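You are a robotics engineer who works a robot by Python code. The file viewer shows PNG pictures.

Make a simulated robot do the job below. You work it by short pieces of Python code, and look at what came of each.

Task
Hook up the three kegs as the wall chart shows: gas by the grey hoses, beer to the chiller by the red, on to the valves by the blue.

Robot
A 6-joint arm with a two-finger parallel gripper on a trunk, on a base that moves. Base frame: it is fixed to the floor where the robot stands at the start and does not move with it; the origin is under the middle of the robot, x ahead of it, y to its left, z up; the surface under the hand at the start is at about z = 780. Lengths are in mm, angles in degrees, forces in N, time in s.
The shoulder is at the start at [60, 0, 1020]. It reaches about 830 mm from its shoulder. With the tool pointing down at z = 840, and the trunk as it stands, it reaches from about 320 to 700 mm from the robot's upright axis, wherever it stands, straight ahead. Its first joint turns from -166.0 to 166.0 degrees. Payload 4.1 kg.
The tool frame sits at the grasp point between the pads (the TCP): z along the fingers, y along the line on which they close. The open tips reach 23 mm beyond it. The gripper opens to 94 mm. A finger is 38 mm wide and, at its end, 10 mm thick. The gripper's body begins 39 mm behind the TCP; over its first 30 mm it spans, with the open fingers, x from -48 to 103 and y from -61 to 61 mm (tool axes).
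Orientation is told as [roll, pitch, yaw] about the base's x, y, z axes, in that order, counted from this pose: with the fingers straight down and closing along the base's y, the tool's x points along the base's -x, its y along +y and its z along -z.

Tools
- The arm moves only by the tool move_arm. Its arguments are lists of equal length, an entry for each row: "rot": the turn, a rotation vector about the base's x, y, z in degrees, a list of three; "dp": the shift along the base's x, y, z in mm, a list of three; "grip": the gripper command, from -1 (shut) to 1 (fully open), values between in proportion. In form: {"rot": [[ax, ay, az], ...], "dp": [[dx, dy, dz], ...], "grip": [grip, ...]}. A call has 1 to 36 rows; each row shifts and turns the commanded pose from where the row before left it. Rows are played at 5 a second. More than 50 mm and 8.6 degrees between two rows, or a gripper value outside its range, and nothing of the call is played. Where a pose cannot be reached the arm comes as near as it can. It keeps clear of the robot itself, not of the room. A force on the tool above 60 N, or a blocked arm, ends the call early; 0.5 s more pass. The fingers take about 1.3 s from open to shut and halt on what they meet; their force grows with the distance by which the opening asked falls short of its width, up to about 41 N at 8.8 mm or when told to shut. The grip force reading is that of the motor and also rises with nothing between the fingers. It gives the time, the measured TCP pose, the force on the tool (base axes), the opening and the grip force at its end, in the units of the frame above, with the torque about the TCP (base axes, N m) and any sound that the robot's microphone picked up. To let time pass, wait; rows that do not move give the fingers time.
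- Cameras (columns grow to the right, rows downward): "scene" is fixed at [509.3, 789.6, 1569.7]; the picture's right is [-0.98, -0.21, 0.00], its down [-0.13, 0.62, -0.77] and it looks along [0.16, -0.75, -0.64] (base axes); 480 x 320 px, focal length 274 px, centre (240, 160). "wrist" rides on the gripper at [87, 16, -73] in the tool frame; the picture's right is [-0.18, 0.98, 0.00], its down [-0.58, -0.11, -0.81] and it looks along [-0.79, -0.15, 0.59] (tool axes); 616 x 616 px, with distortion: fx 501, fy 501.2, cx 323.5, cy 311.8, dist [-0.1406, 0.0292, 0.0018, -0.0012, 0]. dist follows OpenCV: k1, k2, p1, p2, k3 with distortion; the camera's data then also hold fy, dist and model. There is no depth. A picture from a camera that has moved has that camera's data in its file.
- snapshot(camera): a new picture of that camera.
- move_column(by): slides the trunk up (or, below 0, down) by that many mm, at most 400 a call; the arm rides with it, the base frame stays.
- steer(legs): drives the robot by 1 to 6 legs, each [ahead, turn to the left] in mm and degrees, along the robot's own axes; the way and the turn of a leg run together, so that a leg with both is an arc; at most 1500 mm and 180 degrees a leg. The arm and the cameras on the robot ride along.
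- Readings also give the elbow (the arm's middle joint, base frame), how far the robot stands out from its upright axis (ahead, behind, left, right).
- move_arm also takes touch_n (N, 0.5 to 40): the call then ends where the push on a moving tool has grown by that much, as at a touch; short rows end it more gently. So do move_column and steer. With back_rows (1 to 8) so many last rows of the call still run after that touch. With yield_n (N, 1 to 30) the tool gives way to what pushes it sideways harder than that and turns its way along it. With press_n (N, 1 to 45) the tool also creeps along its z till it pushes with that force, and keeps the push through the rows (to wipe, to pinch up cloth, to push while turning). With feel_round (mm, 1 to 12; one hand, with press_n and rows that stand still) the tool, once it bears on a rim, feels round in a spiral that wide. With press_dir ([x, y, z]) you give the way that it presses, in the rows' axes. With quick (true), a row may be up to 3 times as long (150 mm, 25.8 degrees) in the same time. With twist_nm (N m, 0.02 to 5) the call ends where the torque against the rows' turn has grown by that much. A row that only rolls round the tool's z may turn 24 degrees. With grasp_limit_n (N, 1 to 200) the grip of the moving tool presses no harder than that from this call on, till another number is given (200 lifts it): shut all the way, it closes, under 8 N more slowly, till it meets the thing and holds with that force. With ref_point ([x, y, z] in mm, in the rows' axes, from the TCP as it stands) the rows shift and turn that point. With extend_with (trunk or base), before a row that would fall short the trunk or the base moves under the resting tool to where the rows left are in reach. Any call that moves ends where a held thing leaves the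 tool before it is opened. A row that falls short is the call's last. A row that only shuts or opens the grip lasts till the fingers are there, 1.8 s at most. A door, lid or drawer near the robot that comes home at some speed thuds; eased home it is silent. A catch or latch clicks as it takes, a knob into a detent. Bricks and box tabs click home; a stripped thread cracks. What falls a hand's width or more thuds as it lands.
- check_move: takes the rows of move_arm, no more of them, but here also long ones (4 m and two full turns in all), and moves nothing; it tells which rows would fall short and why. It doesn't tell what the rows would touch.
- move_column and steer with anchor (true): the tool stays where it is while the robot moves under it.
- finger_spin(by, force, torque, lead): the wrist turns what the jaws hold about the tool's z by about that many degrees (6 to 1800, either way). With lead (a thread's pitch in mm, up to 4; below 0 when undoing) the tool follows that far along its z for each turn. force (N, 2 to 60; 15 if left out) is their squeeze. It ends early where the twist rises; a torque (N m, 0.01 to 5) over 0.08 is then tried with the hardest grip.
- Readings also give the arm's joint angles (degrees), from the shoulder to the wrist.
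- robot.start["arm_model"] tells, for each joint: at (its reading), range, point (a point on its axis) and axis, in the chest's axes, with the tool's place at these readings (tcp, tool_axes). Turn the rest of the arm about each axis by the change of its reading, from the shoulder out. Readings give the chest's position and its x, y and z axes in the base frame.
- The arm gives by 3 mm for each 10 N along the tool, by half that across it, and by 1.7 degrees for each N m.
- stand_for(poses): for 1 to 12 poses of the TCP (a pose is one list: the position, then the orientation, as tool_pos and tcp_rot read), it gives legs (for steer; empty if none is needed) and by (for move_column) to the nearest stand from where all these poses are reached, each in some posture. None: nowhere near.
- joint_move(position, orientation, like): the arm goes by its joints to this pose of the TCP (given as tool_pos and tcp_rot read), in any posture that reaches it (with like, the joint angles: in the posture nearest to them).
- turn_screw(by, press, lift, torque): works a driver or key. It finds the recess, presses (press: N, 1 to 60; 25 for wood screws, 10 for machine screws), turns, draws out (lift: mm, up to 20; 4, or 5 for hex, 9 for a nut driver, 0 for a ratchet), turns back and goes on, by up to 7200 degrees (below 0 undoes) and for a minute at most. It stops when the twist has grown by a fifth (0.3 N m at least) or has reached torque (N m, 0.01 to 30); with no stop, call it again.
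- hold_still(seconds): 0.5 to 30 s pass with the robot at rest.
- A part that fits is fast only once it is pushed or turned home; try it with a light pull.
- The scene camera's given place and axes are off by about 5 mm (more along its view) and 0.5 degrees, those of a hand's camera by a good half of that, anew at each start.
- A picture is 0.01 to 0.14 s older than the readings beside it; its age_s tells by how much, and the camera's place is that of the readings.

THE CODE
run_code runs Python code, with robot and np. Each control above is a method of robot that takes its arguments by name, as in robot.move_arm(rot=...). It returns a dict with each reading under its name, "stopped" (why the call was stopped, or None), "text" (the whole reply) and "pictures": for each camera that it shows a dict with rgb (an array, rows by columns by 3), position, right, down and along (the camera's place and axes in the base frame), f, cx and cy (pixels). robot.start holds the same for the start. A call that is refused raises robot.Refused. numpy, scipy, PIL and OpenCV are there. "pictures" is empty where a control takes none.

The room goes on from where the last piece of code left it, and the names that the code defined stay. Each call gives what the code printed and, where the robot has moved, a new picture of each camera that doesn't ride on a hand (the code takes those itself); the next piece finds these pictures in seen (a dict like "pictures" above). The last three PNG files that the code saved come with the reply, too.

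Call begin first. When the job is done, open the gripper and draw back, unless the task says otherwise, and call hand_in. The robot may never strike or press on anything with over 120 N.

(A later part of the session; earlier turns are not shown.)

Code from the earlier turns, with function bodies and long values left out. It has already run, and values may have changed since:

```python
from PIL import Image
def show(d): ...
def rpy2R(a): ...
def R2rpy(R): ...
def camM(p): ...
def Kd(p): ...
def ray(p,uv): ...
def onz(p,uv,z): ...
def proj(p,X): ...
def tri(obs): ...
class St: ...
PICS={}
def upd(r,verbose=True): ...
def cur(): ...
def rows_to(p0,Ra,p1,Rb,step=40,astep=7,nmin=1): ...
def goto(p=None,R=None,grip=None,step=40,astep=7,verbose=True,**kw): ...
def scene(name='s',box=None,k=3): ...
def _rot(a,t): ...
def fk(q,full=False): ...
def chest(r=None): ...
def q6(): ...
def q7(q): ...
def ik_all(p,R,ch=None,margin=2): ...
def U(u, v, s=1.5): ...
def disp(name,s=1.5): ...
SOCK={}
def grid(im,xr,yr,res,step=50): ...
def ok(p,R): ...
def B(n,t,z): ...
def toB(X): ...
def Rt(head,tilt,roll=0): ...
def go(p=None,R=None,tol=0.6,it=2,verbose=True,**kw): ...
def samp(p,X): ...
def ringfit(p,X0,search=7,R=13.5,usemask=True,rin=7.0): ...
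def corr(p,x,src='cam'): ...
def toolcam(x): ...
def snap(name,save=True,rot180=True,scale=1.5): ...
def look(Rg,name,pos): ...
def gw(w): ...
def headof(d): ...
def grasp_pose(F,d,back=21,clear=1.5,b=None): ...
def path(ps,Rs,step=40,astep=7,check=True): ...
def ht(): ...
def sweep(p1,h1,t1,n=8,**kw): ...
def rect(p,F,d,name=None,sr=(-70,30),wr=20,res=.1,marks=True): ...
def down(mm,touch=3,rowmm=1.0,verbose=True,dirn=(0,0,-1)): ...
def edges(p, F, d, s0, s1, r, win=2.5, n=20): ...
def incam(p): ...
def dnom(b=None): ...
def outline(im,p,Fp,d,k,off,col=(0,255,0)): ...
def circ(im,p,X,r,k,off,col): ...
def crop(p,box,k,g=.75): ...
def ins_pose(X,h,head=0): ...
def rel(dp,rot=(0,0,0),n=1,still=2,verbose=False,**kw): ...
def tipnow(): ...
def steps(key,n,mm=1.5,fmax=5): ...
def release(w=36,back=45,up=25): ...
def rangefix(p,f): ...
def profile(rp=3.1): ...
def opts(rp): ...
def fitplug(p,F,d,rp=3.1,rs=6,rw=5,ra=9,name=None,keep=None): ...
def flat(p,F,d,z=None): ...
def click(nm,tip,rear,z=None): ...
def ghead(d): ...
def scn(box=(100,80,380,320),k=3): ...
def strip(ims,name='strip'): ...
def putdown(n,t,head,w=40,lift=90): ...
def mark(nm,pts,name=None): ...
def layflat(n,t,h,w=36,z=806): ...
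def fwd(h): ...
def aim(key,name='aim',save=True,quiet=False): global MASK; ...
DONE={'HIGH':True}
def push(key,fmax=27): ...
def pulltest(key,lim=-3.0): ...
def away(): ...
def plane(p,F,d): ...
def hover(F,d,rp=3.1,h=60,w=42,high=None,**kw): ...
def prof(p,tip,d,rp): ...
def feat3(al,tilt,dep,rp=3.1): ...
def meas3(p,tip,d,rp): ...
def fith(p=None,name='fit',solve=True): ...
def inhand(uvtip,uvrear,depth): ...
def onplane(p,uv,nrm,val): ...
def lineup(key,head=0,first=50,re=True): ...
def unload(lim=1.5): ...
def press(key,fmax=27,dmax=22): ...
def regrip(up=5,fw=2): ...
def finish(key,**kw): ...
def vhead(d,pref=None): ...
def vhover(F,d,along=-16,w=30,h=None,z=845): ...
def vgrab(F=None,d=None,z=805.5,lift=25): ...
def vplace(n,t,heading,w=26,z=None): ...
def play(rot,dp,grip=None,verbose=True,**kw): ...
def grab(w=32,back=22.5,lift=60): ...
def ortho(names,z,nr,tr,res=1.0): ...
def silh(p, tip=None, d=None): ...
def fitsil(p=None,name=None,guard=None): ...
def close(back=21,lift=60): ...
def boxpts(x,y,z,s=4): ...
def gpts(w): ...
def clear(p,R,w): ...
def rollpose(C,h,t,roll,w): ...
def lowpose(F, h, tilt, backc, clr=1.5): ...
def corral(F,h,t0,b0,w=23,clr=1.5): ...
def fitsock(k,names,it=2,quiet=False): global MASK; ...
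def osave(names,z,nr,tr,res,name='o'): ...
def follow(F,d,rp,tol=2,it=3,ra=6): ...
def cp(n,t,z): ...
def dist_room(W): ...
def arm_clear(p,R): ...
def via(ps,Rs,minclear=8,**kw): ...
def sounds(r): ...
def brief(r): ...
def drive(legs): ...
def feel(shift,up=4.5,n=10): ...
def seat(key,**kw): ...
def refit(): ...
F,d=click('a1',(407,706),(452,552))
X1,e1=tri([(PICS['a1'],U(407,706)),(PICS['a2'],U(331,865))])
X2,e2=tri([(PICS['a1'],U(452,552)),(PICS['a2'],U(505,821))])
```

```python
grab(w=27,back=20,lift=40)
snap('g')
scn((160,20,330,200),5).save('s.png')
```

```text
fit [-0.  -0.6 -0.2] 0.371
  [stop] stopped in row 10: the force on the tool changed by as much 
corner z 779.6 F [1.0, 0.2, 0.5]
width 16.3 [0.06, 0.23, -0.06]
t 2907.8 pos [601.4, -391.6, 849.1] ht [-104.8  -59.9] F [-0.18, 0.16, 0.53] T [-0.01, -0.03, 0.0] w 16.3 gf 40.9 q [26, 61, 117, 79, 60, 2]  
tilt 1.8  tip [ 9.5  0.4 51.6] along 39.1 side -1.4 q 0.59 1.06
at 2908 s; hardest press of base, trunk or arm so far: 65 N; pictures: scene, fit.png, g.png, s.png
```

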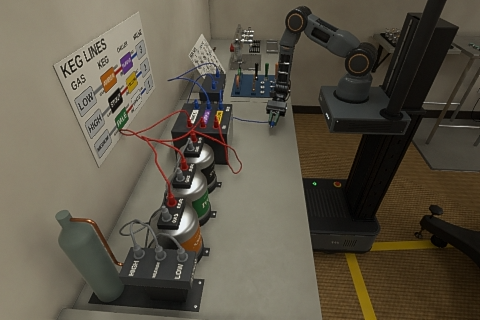

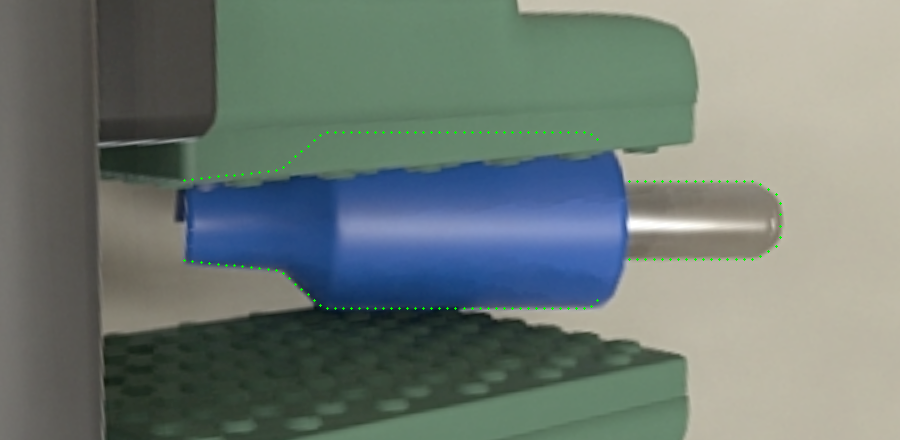

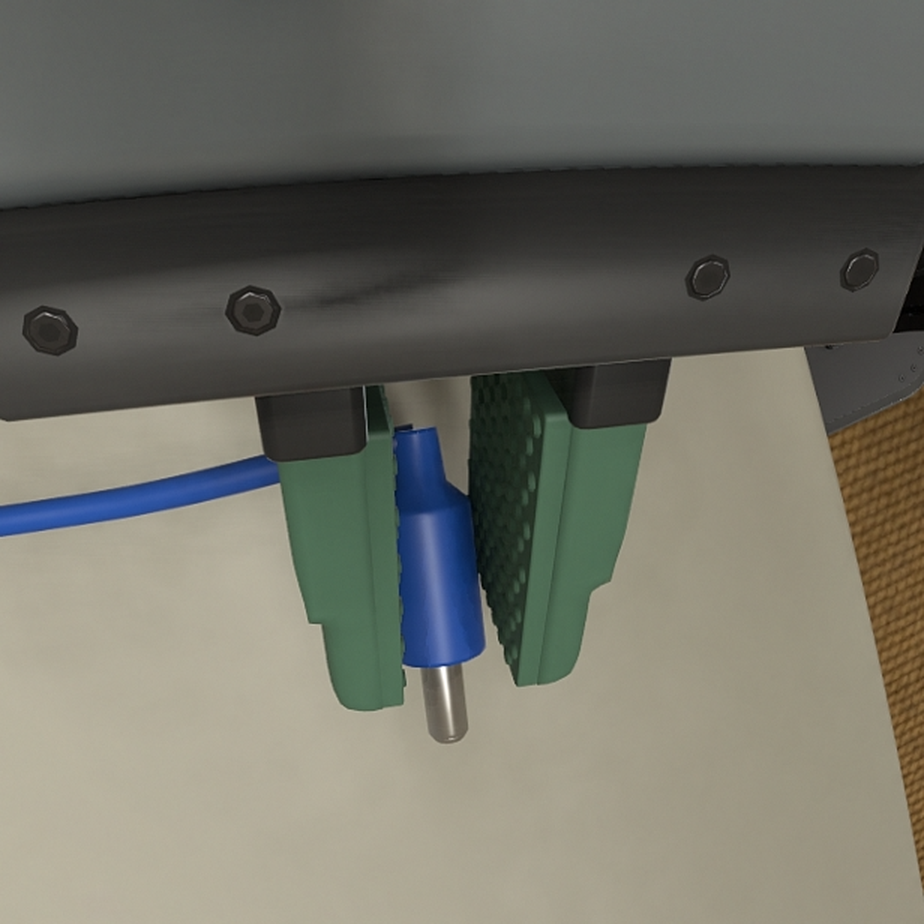

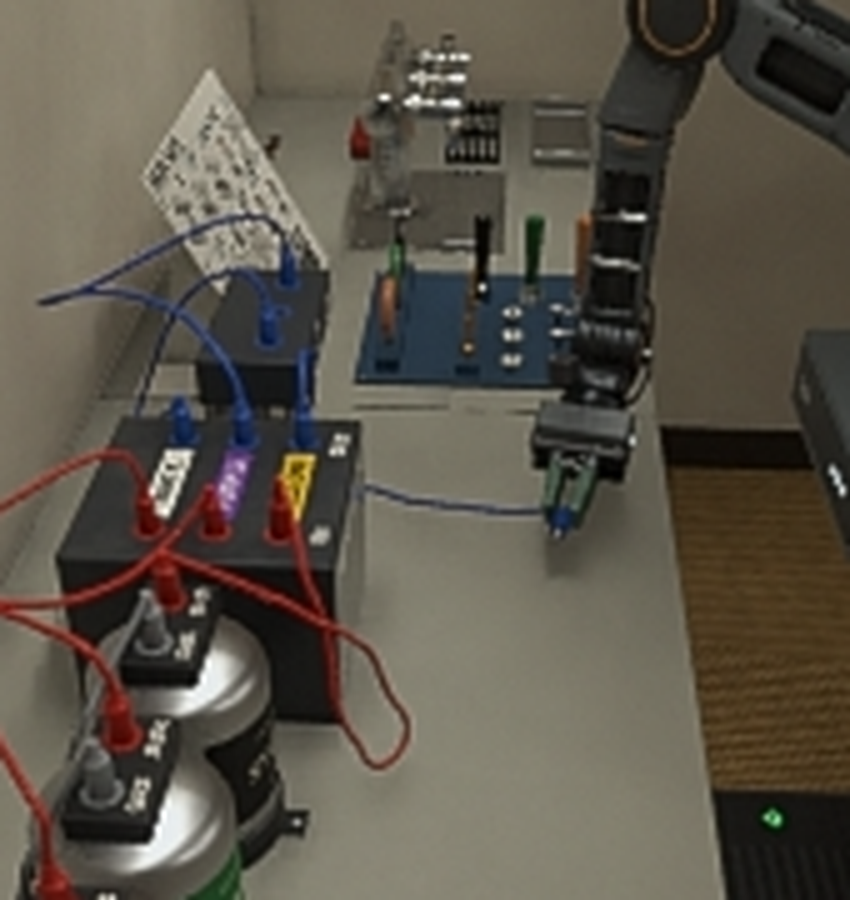

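```python
r=sweep(B(560,-500,1020),-70,-40,step=15,touch_n=3)
if not r['stopped']: r=sweep(B(620,-560,1180),-15,0,step=15,astep=4,touch_n=3)
a=scn((160,0,330,180),4)
drive([[60,0]])
if not r['stopped']: r=sweep(B(780,-615,1250),0,40,step=15,astep=4,touch_n=3)
b=scn((160,0,330,180),4)
strip([a,b]); snap('g')
```

```text
B [ 560.6 -500.1 1019.2] t 2915.4 pos [623.3, -419.4, 1019.2] ht [-70.  -40.2] F [0.47, -0.17, -0.01] T [-0.02, 0.02, 0.0] w 16.3 gf 40.8 q [19, 31, 112, 33, 68, 31]  
B [ 619.7 -556.7 1179.8] t 2923.2 pos [689.5, -467.4, 1179.8] ht [-15.3  -0. ] F [0.11, -0.16, 0.12] T [0.05, -0.02, 0.01] w 16.3 gf 41.1 q [12, 13, 99, 0, 68, 5]  
t 2925.6 pos [690.9, -468.8, 1180.3] ht [-15.3  -0. ] F [-0.6, -0.4, 0.6] T [0.03, 0.0, 0.01] w 16.3 gf 41.2 q [14, 3, 112, 0, 66, 3]  
[ 198.6 -476.3 1153.5] [260.8, -441.2, 9.2]
B [ 777.2 -615.1 1250.2] t 2933.5 pos [853.5, -503.9, 1250.2] ht [ 0. 40.] F [-0.63, 0.14, -0.39] T [-0.01, -0.01, 0.0] w 16.3 gf 41.0 q [20, 12, 96, 21, 36, -32]
at 2934 s; hardest press of base, trunk or arm so far: 65 N; pictures: scene, strip.png, g.png
```

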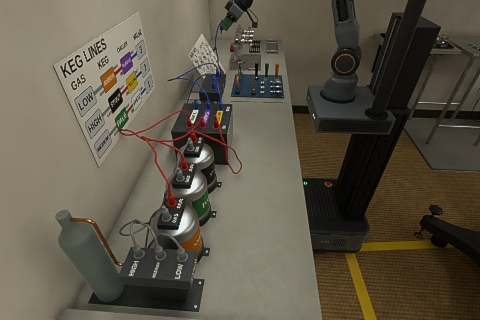

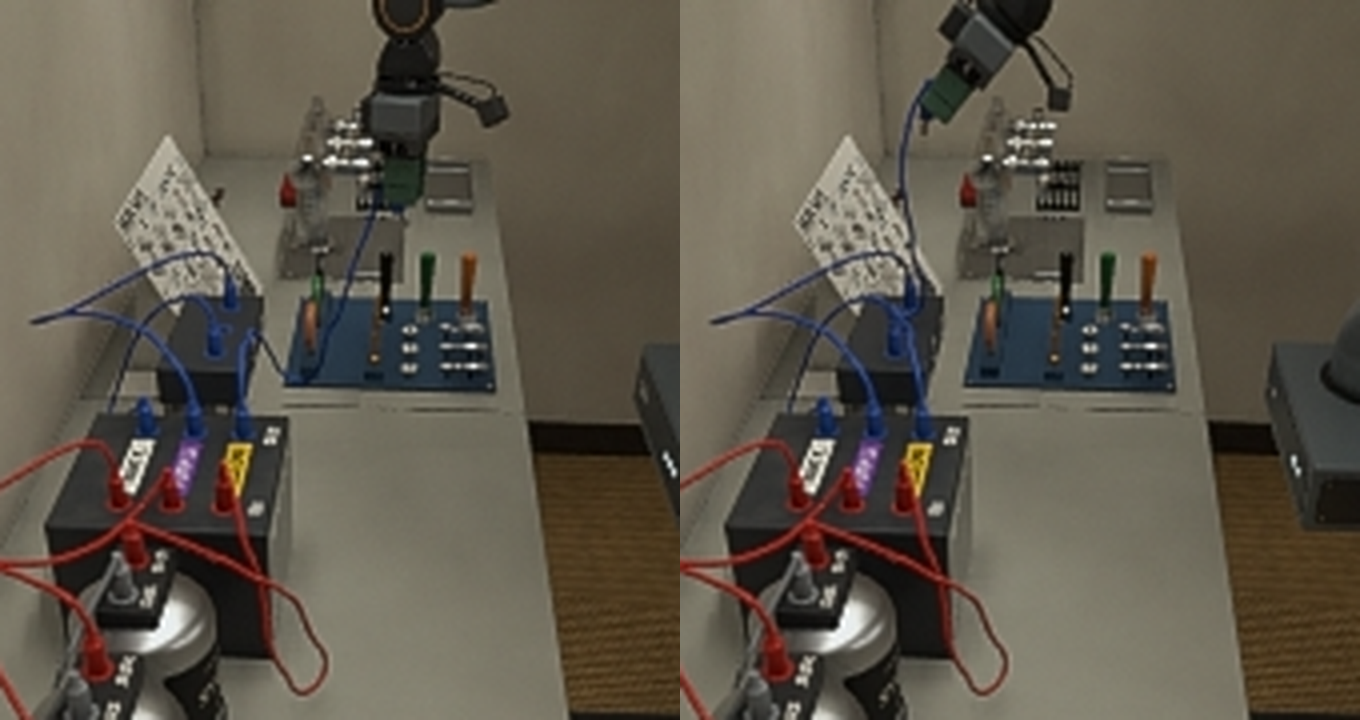

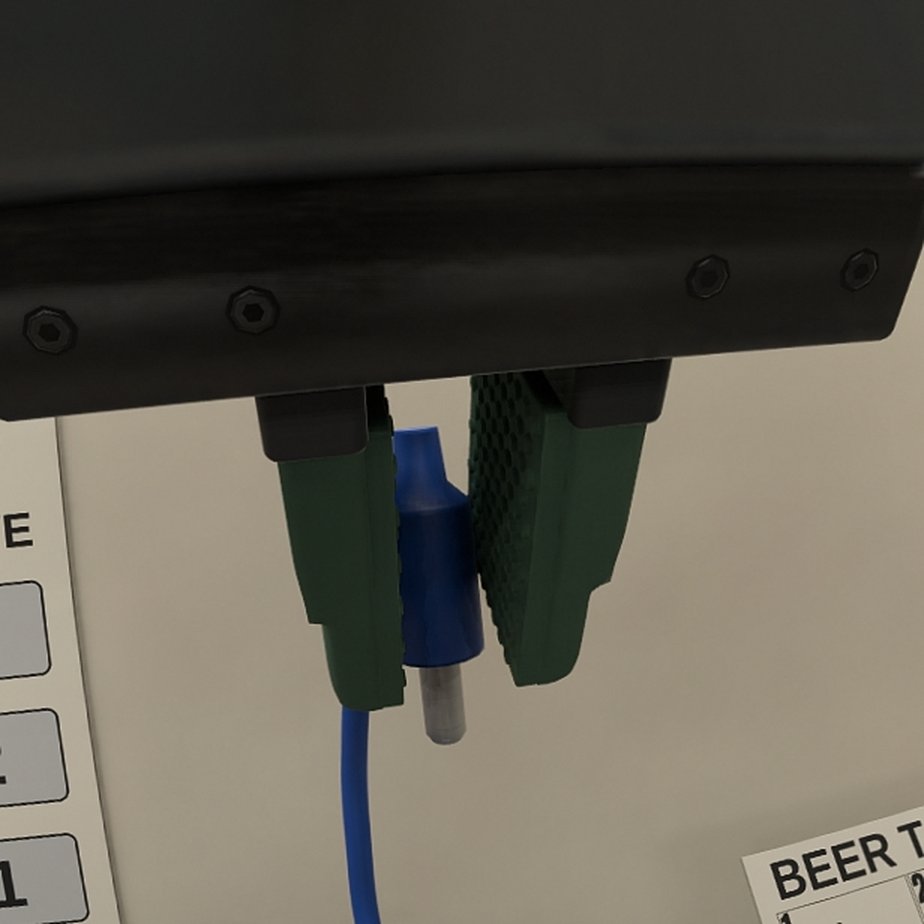

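```python
r=sweep(B(810,-470,1500),0,60,step=15,touch_n=3)
if not r['stopped']: r=sweep(B(940,-470,1420),0,70,step=15,touch_n=3)
a=scn((140,0,310,180),4)
if not r['stopped']: r=sweep(B(975,-540,1260),0,60,step=15,touch_n=3)
b=scn((140,0,310,180),4)
strip([a,b])
```

```text
B [ 811.3 -471.4 1500. ] t 2945.6 pos [867.8, -356.9, 1500.0] ht [-0.1 60.1] F [-0.06, 0.25, -0.15] T [-0.05, 0.04, 0.01] w 16.3 gf 40.9 q [1, 10, 64, -1, 47, 1]  
B [ 940.8 -466.8 1421. ] t 2952.3 pos [995.4, -334.8, 1421.0] ht [ 0.3 70.1] F [-0.06, -0.04, -0.99] T [-0.02, 0.02, -0.05] w 16.3 gf 41.2 q [1, 30, 53, -1, 27, 1]  
B [ 974.6 -539.9 1258.6] t 2960.1 pos [1038.9, -402.6, 1258.6] ht [ 0.1 60. ] F [-0.2, -0.1, -0.23] T [-0.04, 0.01, 0.01] w 16.3 gf 40.7 q [8, 40, 60, 16, 21, -18]
at 2960 s; hardest press of base, trunk or arm so far: 65 N; pictures: scene, strip.png
```

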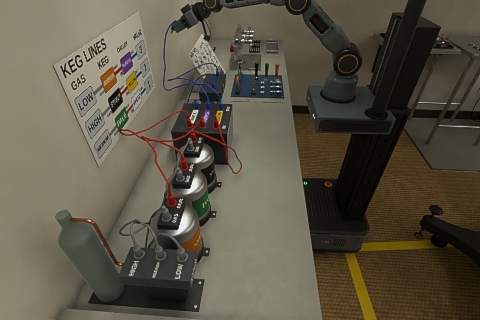

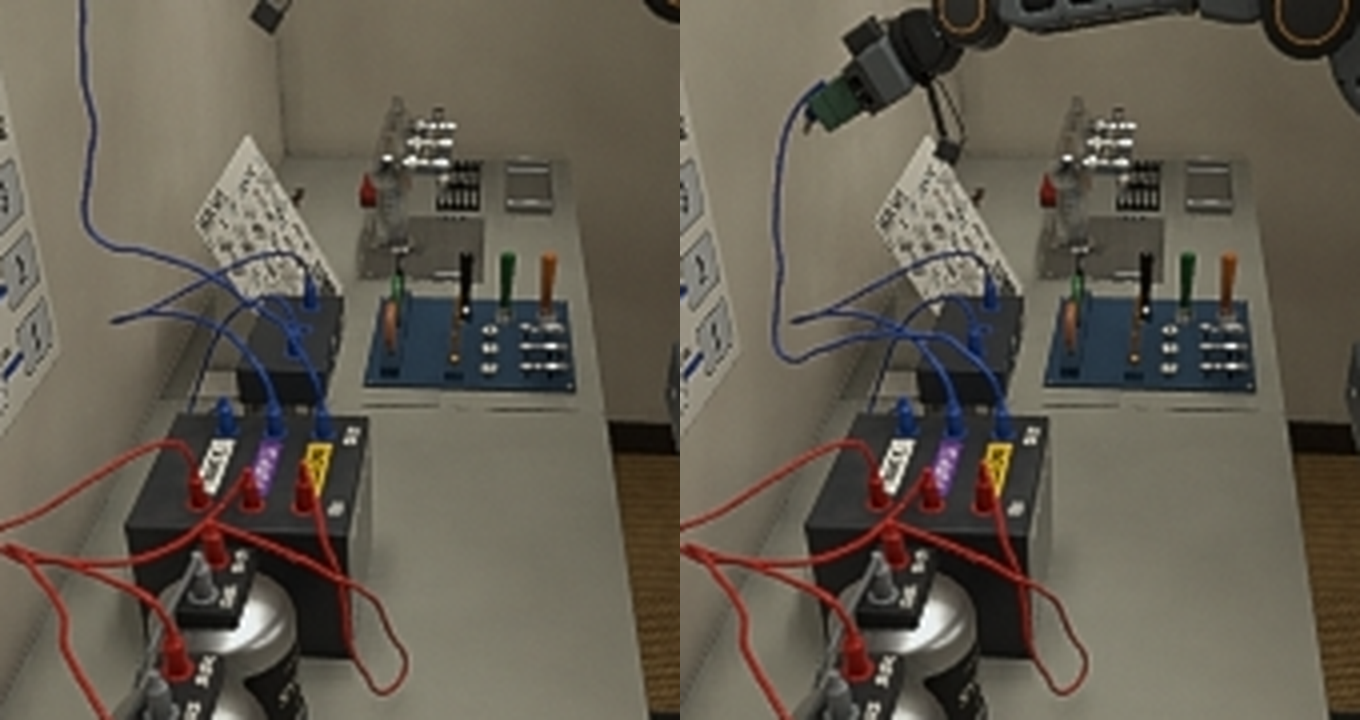

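```python
r=sweep(B(870,-615,1170),0,42,step=12,touch_n=3)
a=scn((140,0,310,180),4)
if not r['stopped']: r=via(*zip(ins_pose(SOCK['V2'],75,0)),step=10,touch_n=3)
if not r['stopped']: r=via(*zip(ins_pose(SOCK['V2'],35,0)),step=6,touch_n=3)
b=scn((140,0,310,180),4)
strip([a,b]); snap('g')
```

```text
B [ 870.3 -613.4 1171.9] t 2966.9 pos [945.5, -489.6, 1171.9] ht [-0.1 41.8] F [0.09, -0.22, -0.05] T [-0.04, 0.01, 0.02] w 16.3 gf 41.3 q [17, 31, 83, 22, 28, -32]  
B [ 823.1 -617.4 1092.3] t 2971.2 pos [899.3, -500.0, 1092.3] ht [-0.2 31.9] F [0.04, 0.07, -0.41] T [0.02, 0.0, -0.02] w 16.3 gf 41.2 q [18, 31, 92, 22, 27, -33]  
B [ 823.  -617.8 1054.2] t 2973.3 pos [899.2, -500.4, 1054.2] ht [ 0.  31.8] F [-0.16, -0.75, -0.28] T [-0.02, 0.02, 0.03] w 16.3 gf 41.4 q [19, 35, 94, 27, 23, -40]
at 2973 s; hardest press of base, trunk or arm so far: 65 N; pictures: scene, strip.png, g.png
```

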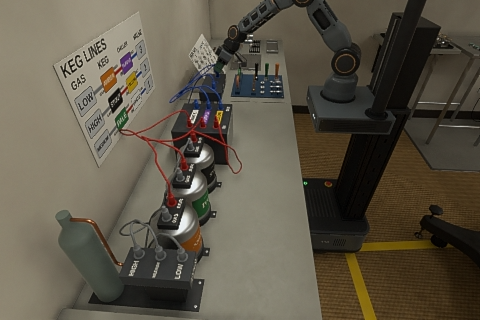

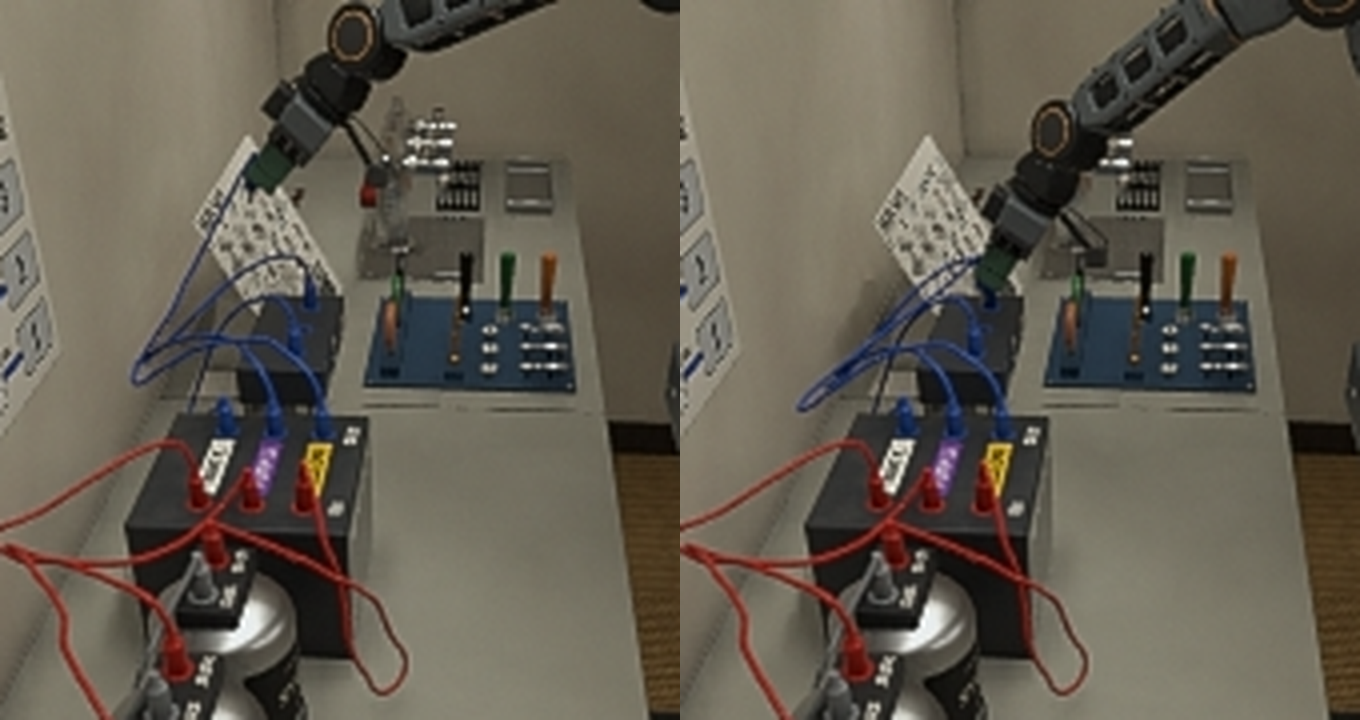

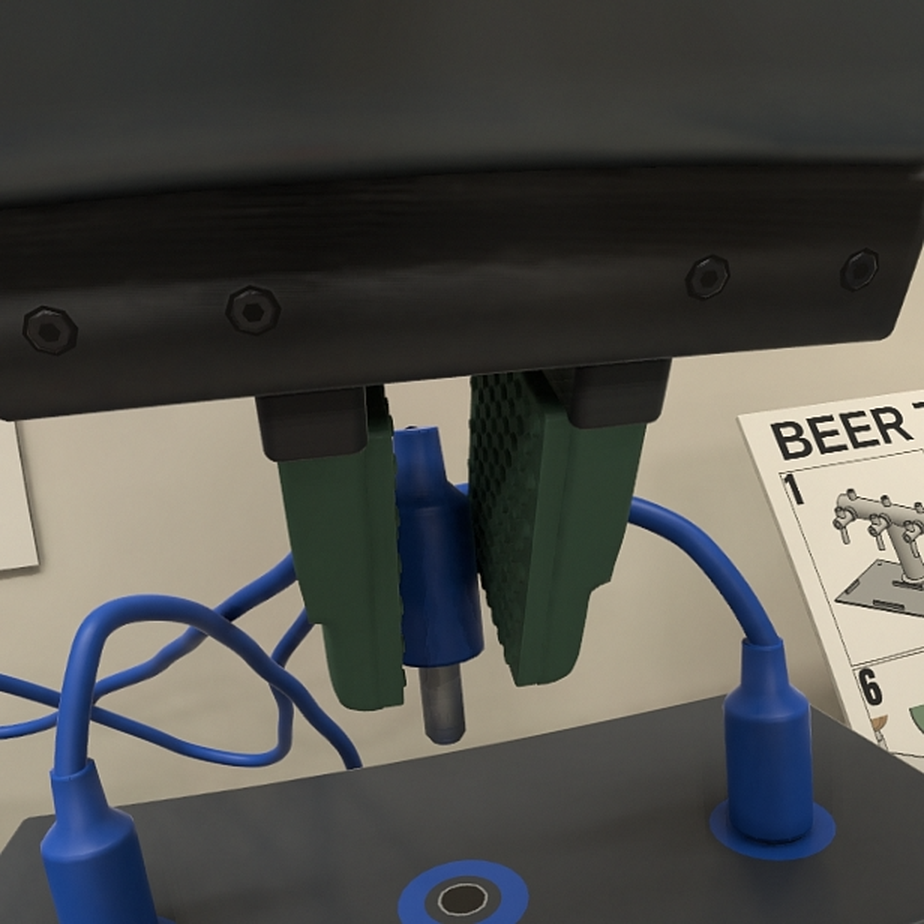

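```python
lineup('V2',head=0,first=0,re=True)
```

```text
tilt 2.0  tip [ 9.6  1.1 51.6] along 39.0 side -0.3 q 0.69 1.17
ring (array([ 843.9, -614.4,  969.1]), 'R 13.13 sc 0.88 n 72') tip-socket [-1.7 -2.8 17.7] dir [-0.  0.]
ring (array([ 843.8, -614.2,  969. ]), 'R 13.10 sc 0.86 n 72') tip-socket [-0.6  1.3 10.9] dir [-0.   0.1]
ring (array([ 843.4, -614.4,  970. ]), 'R 13.26 sc 0.82 n 62') tip-socket [-0.5 -0.8  5.4] dir [0.1 0.1]
at 2977 s; hardest press of base, trunk or arm so far: 65 N; pictures: scene, aim.png
```

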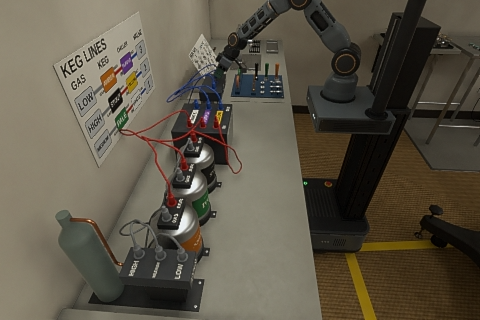

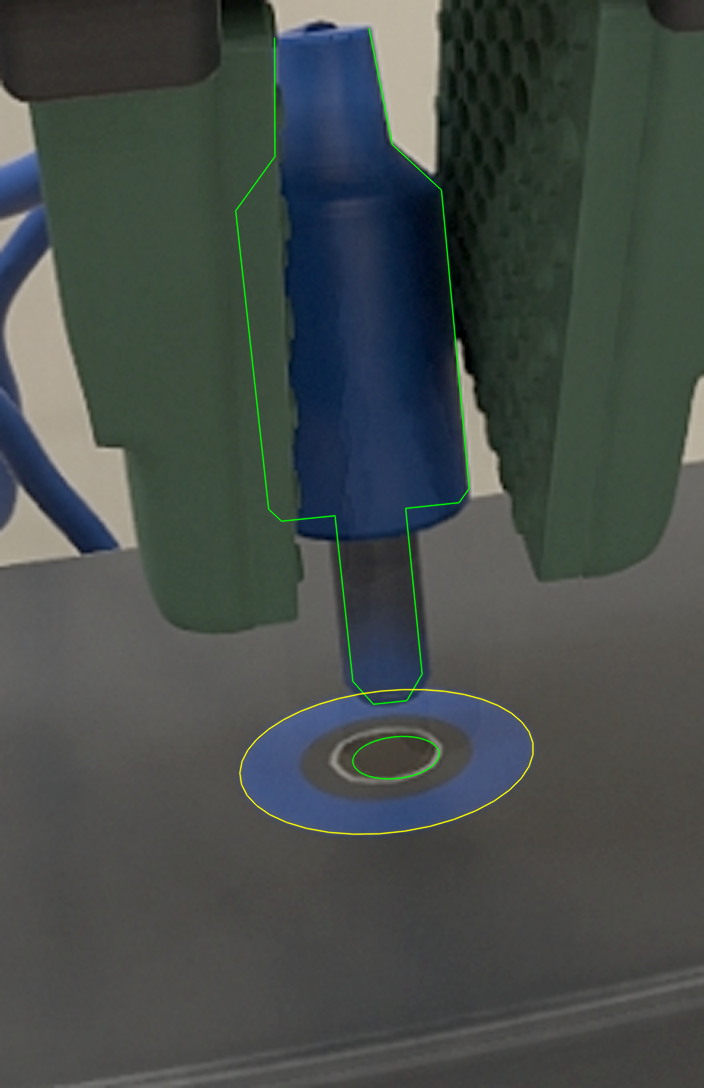

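```python
print(finish('V2',w=30,back=45,up=40))
scn((140,20,330,200),5).save('s.png')
```

```text
ring (array([ 844.2, -613.6,  969.6]), 'R 13.18 sc 0.76 n 60') tip-socket [-0.8  0.3  3.4] dir [0. 0.]
-1.6:[0, 0, 0] 1.1:[0, 0, 0] 2.6:[0, 0, 0] 5.5:[-2, 2, 0] 6.3:[-1, 1, 2] 7.8:[0, 1, 3] 10.8:[-1, 0, 3] 11.0:[-2, 0, 3] 12.1:[-1, 0, 5] 12.5:[-1, 0, 7] 13.1:[-3, 1, 8] 14.3:[-2, 1, 11] 15.4:[-2, 1, 13] 18.8:[1, 0, 11]['heard: snap']
SNAP
home 18.9 [-1.33, 1.11, 14.76] []
pull -0.1:5.2 -0.0:2.2 -1.2:-1.4 -1.2:-4.5
t 2999.7 pos [854.0, -505.0, 1041.8] ht [ 0.  31.8] F [-0.22, 0.08, 0.44] T [0.02, -0.01, -0.03] w 29.4 gf 0.0 q [20, 30, 106, 35, 17, -50]  
True
at 3000 s; hardest press of base, trunk or arm so far: 65 N; pictures: scene, done.png, s.png
```

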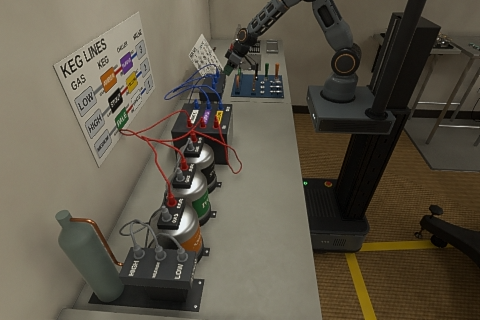

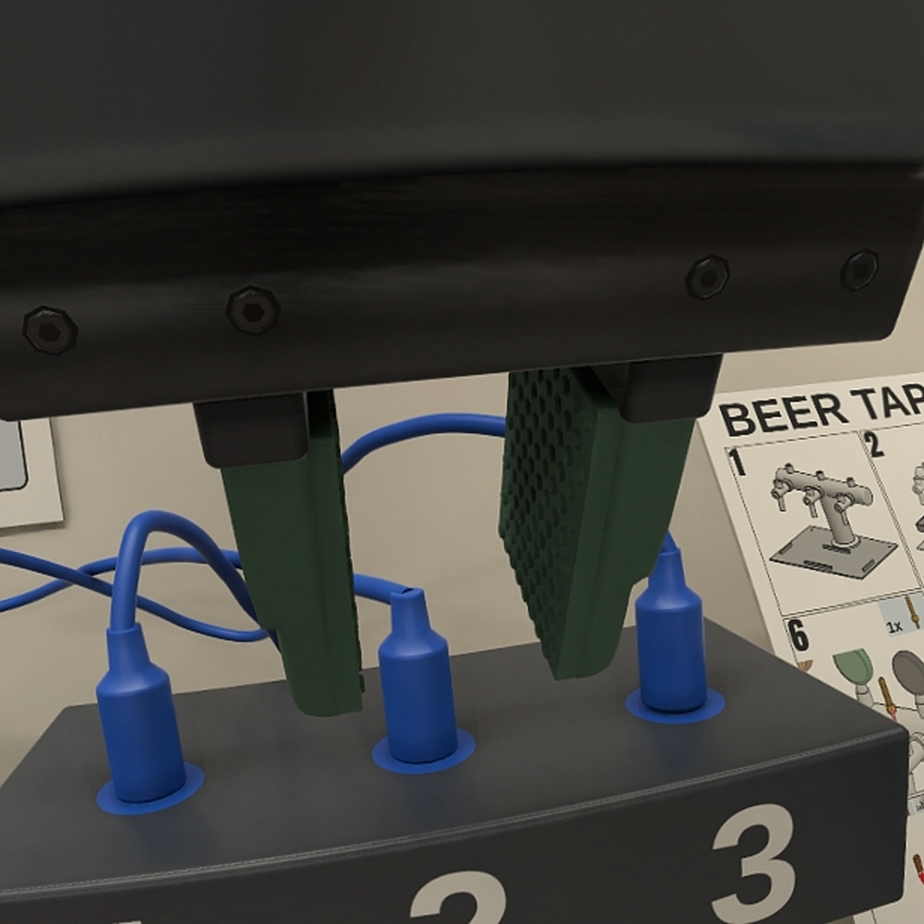

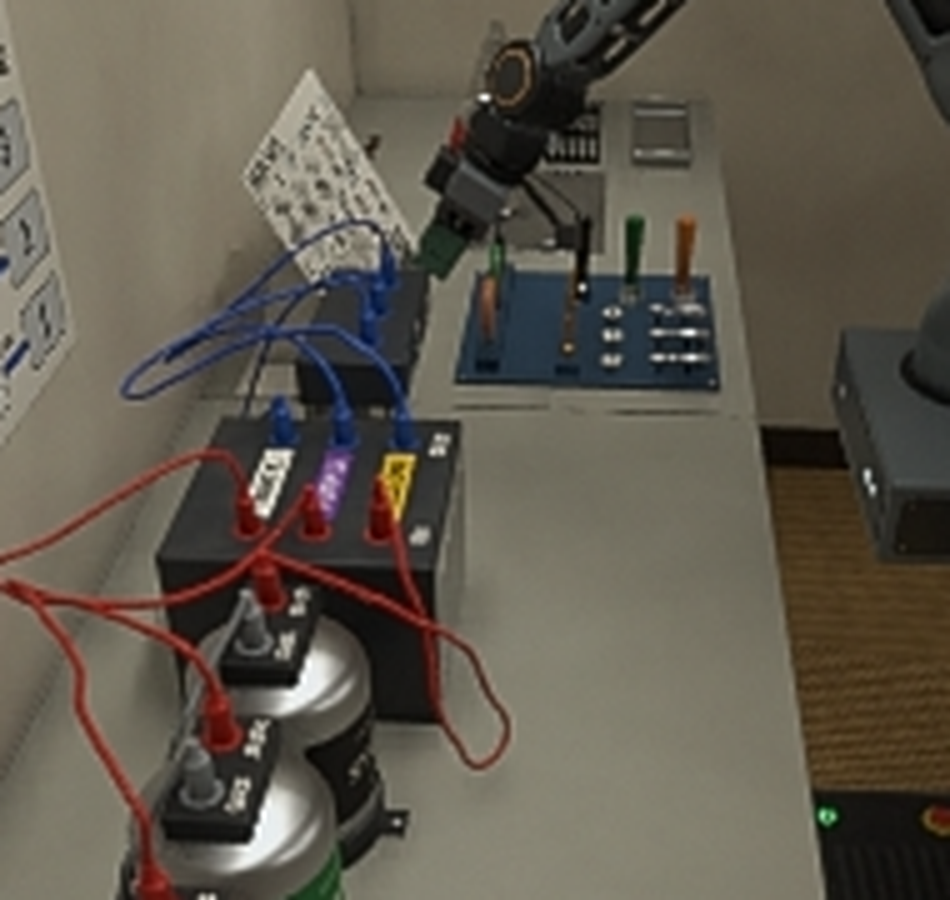

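```python
sweep(B(700,-600,1100),0,25,step=20,grip=1,verbose=False)
sweep(B(700,-310,1080),0,15,step=25,verbose=True); snap('c1')
sweep(B(640,-120,1230),10,45,step=25,verbose=True); snap('c2')
print(DONE); print({k:np.round(toB(v)).tolist() for k,v in SOCK.items()})
```

```text
B [ 699.2 -311.  1080. ] t 3005.6 pos [734.9, -213.2, 1080.0] ht [-0.1 14.8] F [-0.34, -0.01, 0.04] T [0.02, 0.01, 0.01] w 94.0 gf 0.0 q [-21, 20, 108, -9, 38, 29]  
B [ 638.  -119.8 1228. ] t 3009.2 pos [648.4, -32.1, 1228.0] ht [10.3 44.9] F [-0.15, 0.46, 0.17] T [-0.01, 0.0, 0.01] w 94.0 gf 0.1 q [-51, 11, 102, -47, 40, 72]  
{'HIGH': True, 'S_gas': True, 'MED': True, 'P_gas': True, 'LOW': True, 'A_gas': True, 'P_beer': True, 'W_in': True, 'A_beer': True, 'Pu_in': True, 'Y_in': True, 'S_beer': True, 'V1': True, 'W_out': True, 'V3': True, 'Pu_out': True, 'Y_out': True, 'V2': True}
{'A_gas': [849.0, 266.0, 979.0], 'A_beer': [848.0, 214.0, 979.0], 'P_gas': [849.0, 114.0, 978.0], 'P_beer': [850.0, 62.0, 978.0], 'S_gas': [849.0, -38.0, 979.0], 'S_beer': [849.0, -90.0, 979.0], 'W_in': [895.0, -230.0, 950.0], 'Pu_in': [844.0, -230.0, 950.0], 'Y_in': [788.0, -230.0, 950.0], 'W_out': [896.0, -380.0, 950.0], 'HIGH': [898.0, 359.0, 949.0], 'Pu_out': [844.0, -380.0, 949.0], 'Y_out': [789.0, -380.0, 949.0], 'MED': [843.0, 359.0, 949.0], 'LOW': [788.0, 359.0, 949.0], 'V1': [842.0, -546.0, 970.0], 'V2': [842.0, -616.0, 970.0], 'V3': [842.0, -685.0, 970.0]}
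at 3009 s; hardest press of base, trunk or arm so far: 65 N; pictures: scene, c1.png, c2.png
```

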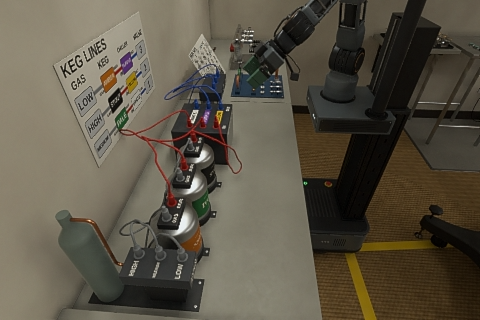

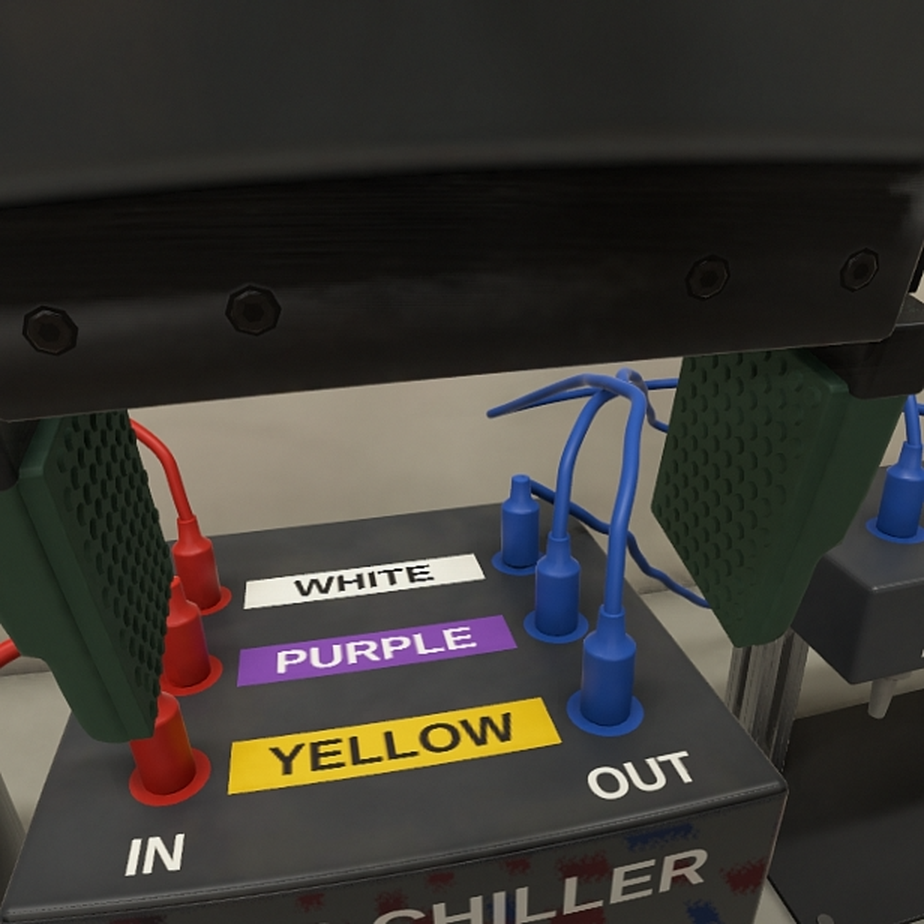

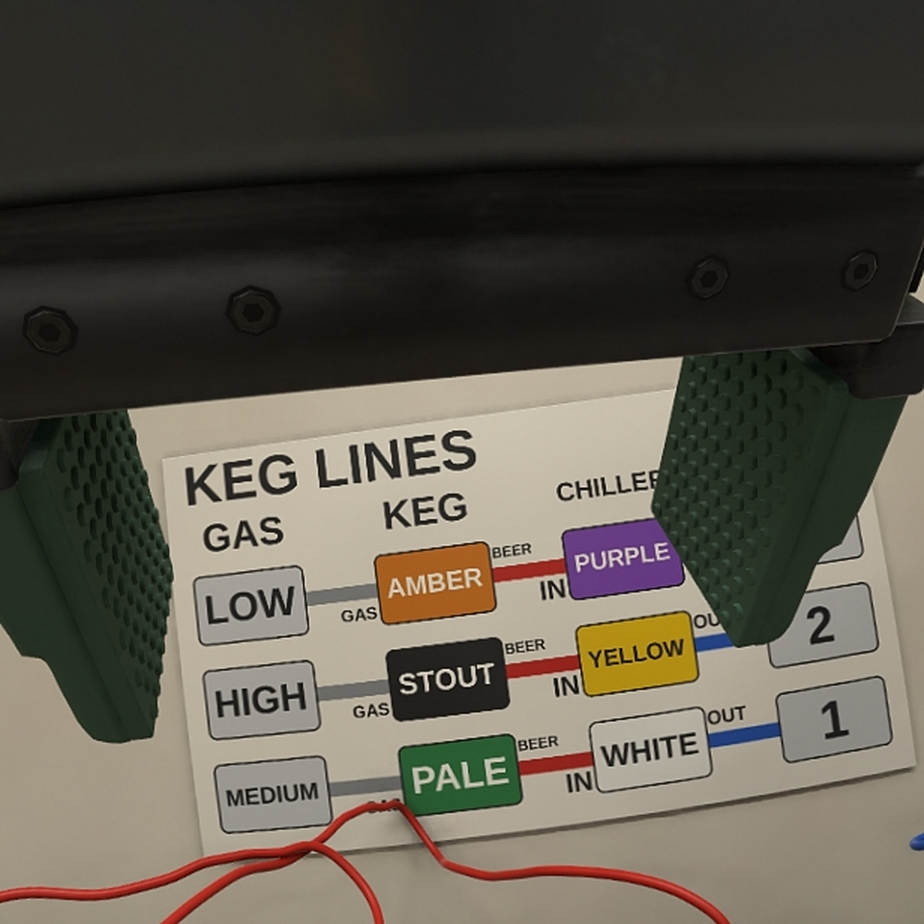

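```python
sweep(B(600,-130,1150),15,15,step=25,verbose=True); snap('c1')
sweep(B(610,20,1110),48,22,step=25,verbose=True); snap('c2')
scn((40,100,280,320),4).save('s.png')
```

```text
B [ 604.  -129.5 1149. ] t 3011.3 pos [616.0, -46.3, 1149.0] ht [14.8 15.2] F [-0.4, 0.09, -0.25] T [0.0, -0.06, -0.01] w 94.0 gf 0.0 q [-47, 18, 98, -11, 51, 39]  
B [ 608.    21.2 1112.2] t 3013.5 pos [599.5, 103.5, 1112.2] ht [48.2 21.8] F [0.01, 0.5, 0.02] T [0.02, 0.04, 0.0] w 94.0 gf 0.0 q [-54, 38, 76, -4, 45, 10]
at 3014 s; hardest press of base, trunk or arm so far: 65 N; pictures: scene, c1.png, c2.png, s.png
```

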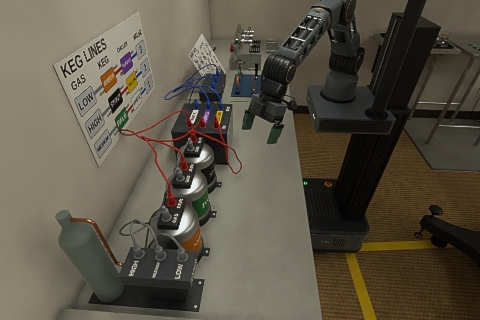

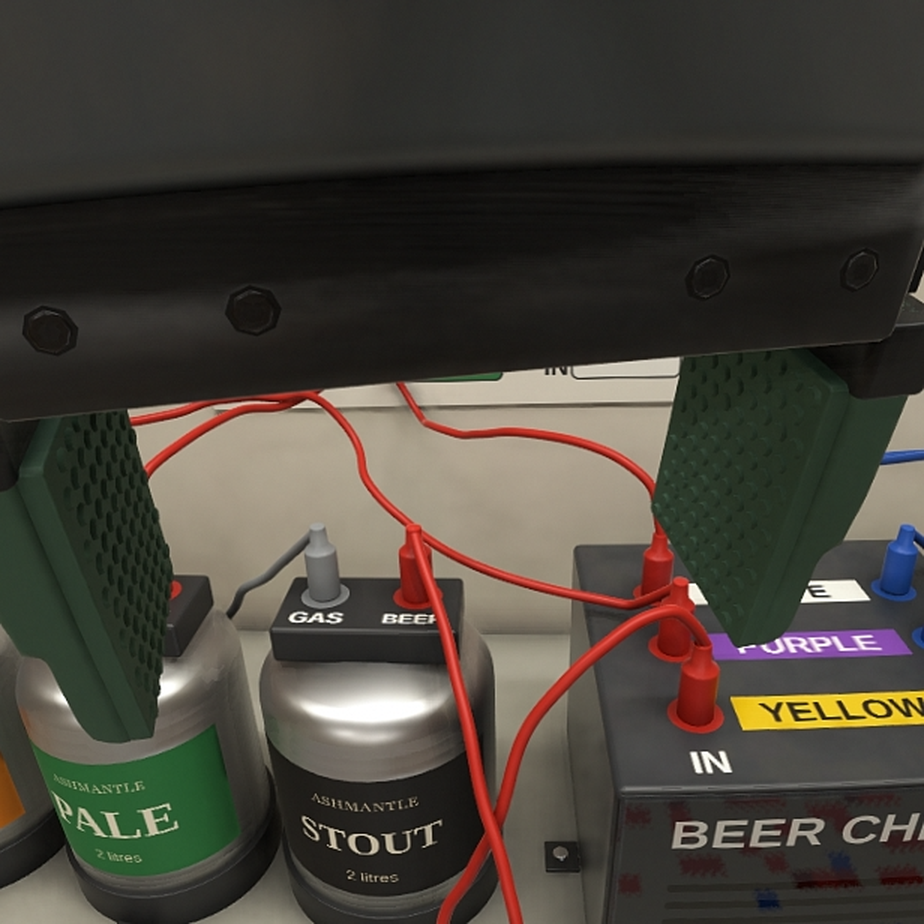

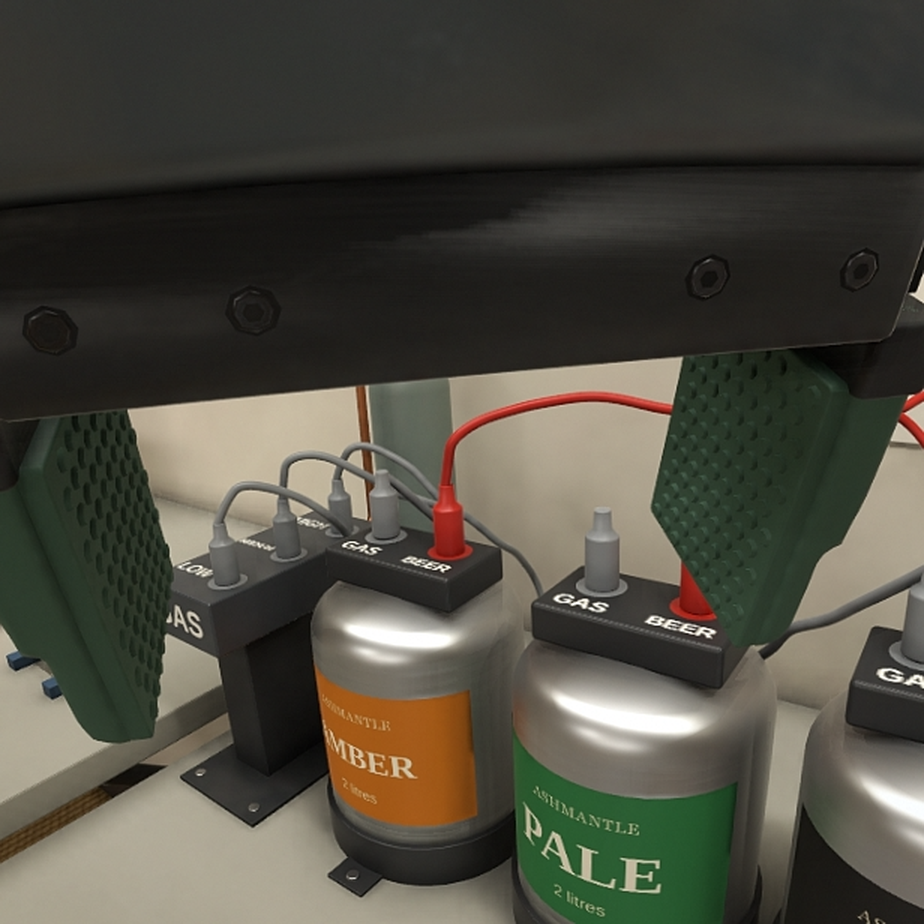

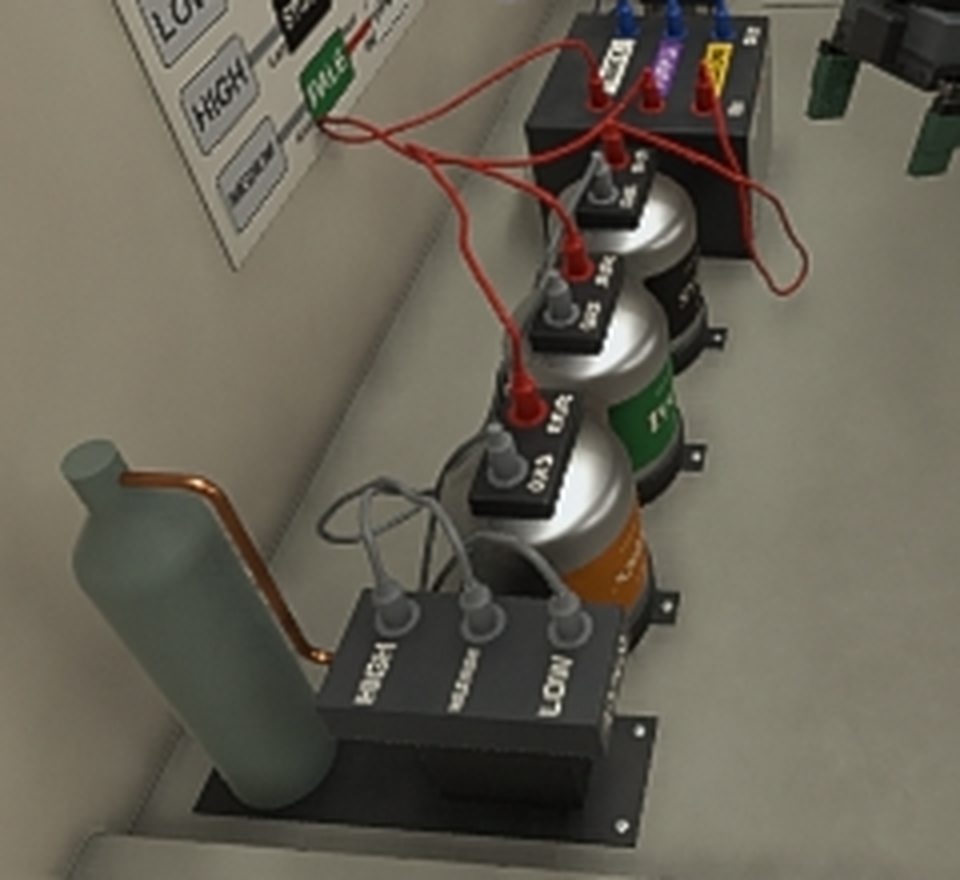

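```python
sweep(B(560,-250,1150),10,10,step=25,verbose=False)
sweep(B(540,-470,1130),0,0,step=25,verbose=True)
r=robot.hold_still(seconds=5); print(r['text'][-420:])
now=robot.snapshot(camera='scene')['pictures']['scene']['rgb']; s0=robot.start['pictures']['scene']['rgb']
box=(40,10,340,320); k=3
a=Image.fromarray(s0).crop(box); b=Image.fromarray(now).crop(box)
a=a.resize((a.width*k,a.height*k),Image.LANCZOS); b=b.resize(a.size,Image.LANCZOS)
strip([a,b])
```

```text
B [ 538.6 -469.  1131.4] t 3020.9 pos [597.3, -391.6, 1131.4] ht [ 0.2 -0. ] F [0.32, -0.58, -0.21] T [-0.02, 0.0, 0.01] w 94.0 gf 0.1 q [0, -10, 134, 0, 56, 0]  

gripper_force: 0.1
joint angles: [0.3, -9.9, 0.0, 134.1, 0.3, 55.8, 0.6]
elbow: [302.0, -437.2, 1465.7]
trunk travel left (down, up): [-583.0, 7.0]
robot x, y, heading: [260.7, -441.2, 9.2]
stands out: [390.0, 257.0, 274.0, 268.0]
chest position: [260.0, -446.3, 1153.3]
chest axes: [[0.9873, 0.1587, 0.0], [-0.1587, 0.9873, -0.0001], [0.0, 0.0001, 1.0]]
hardest press of base, trunk or arm so far: 65 N
stops so far: 2
at 3026 s; hardest press of base, trunk or arm so far: 65 N; pictures: scene, strip.png
```

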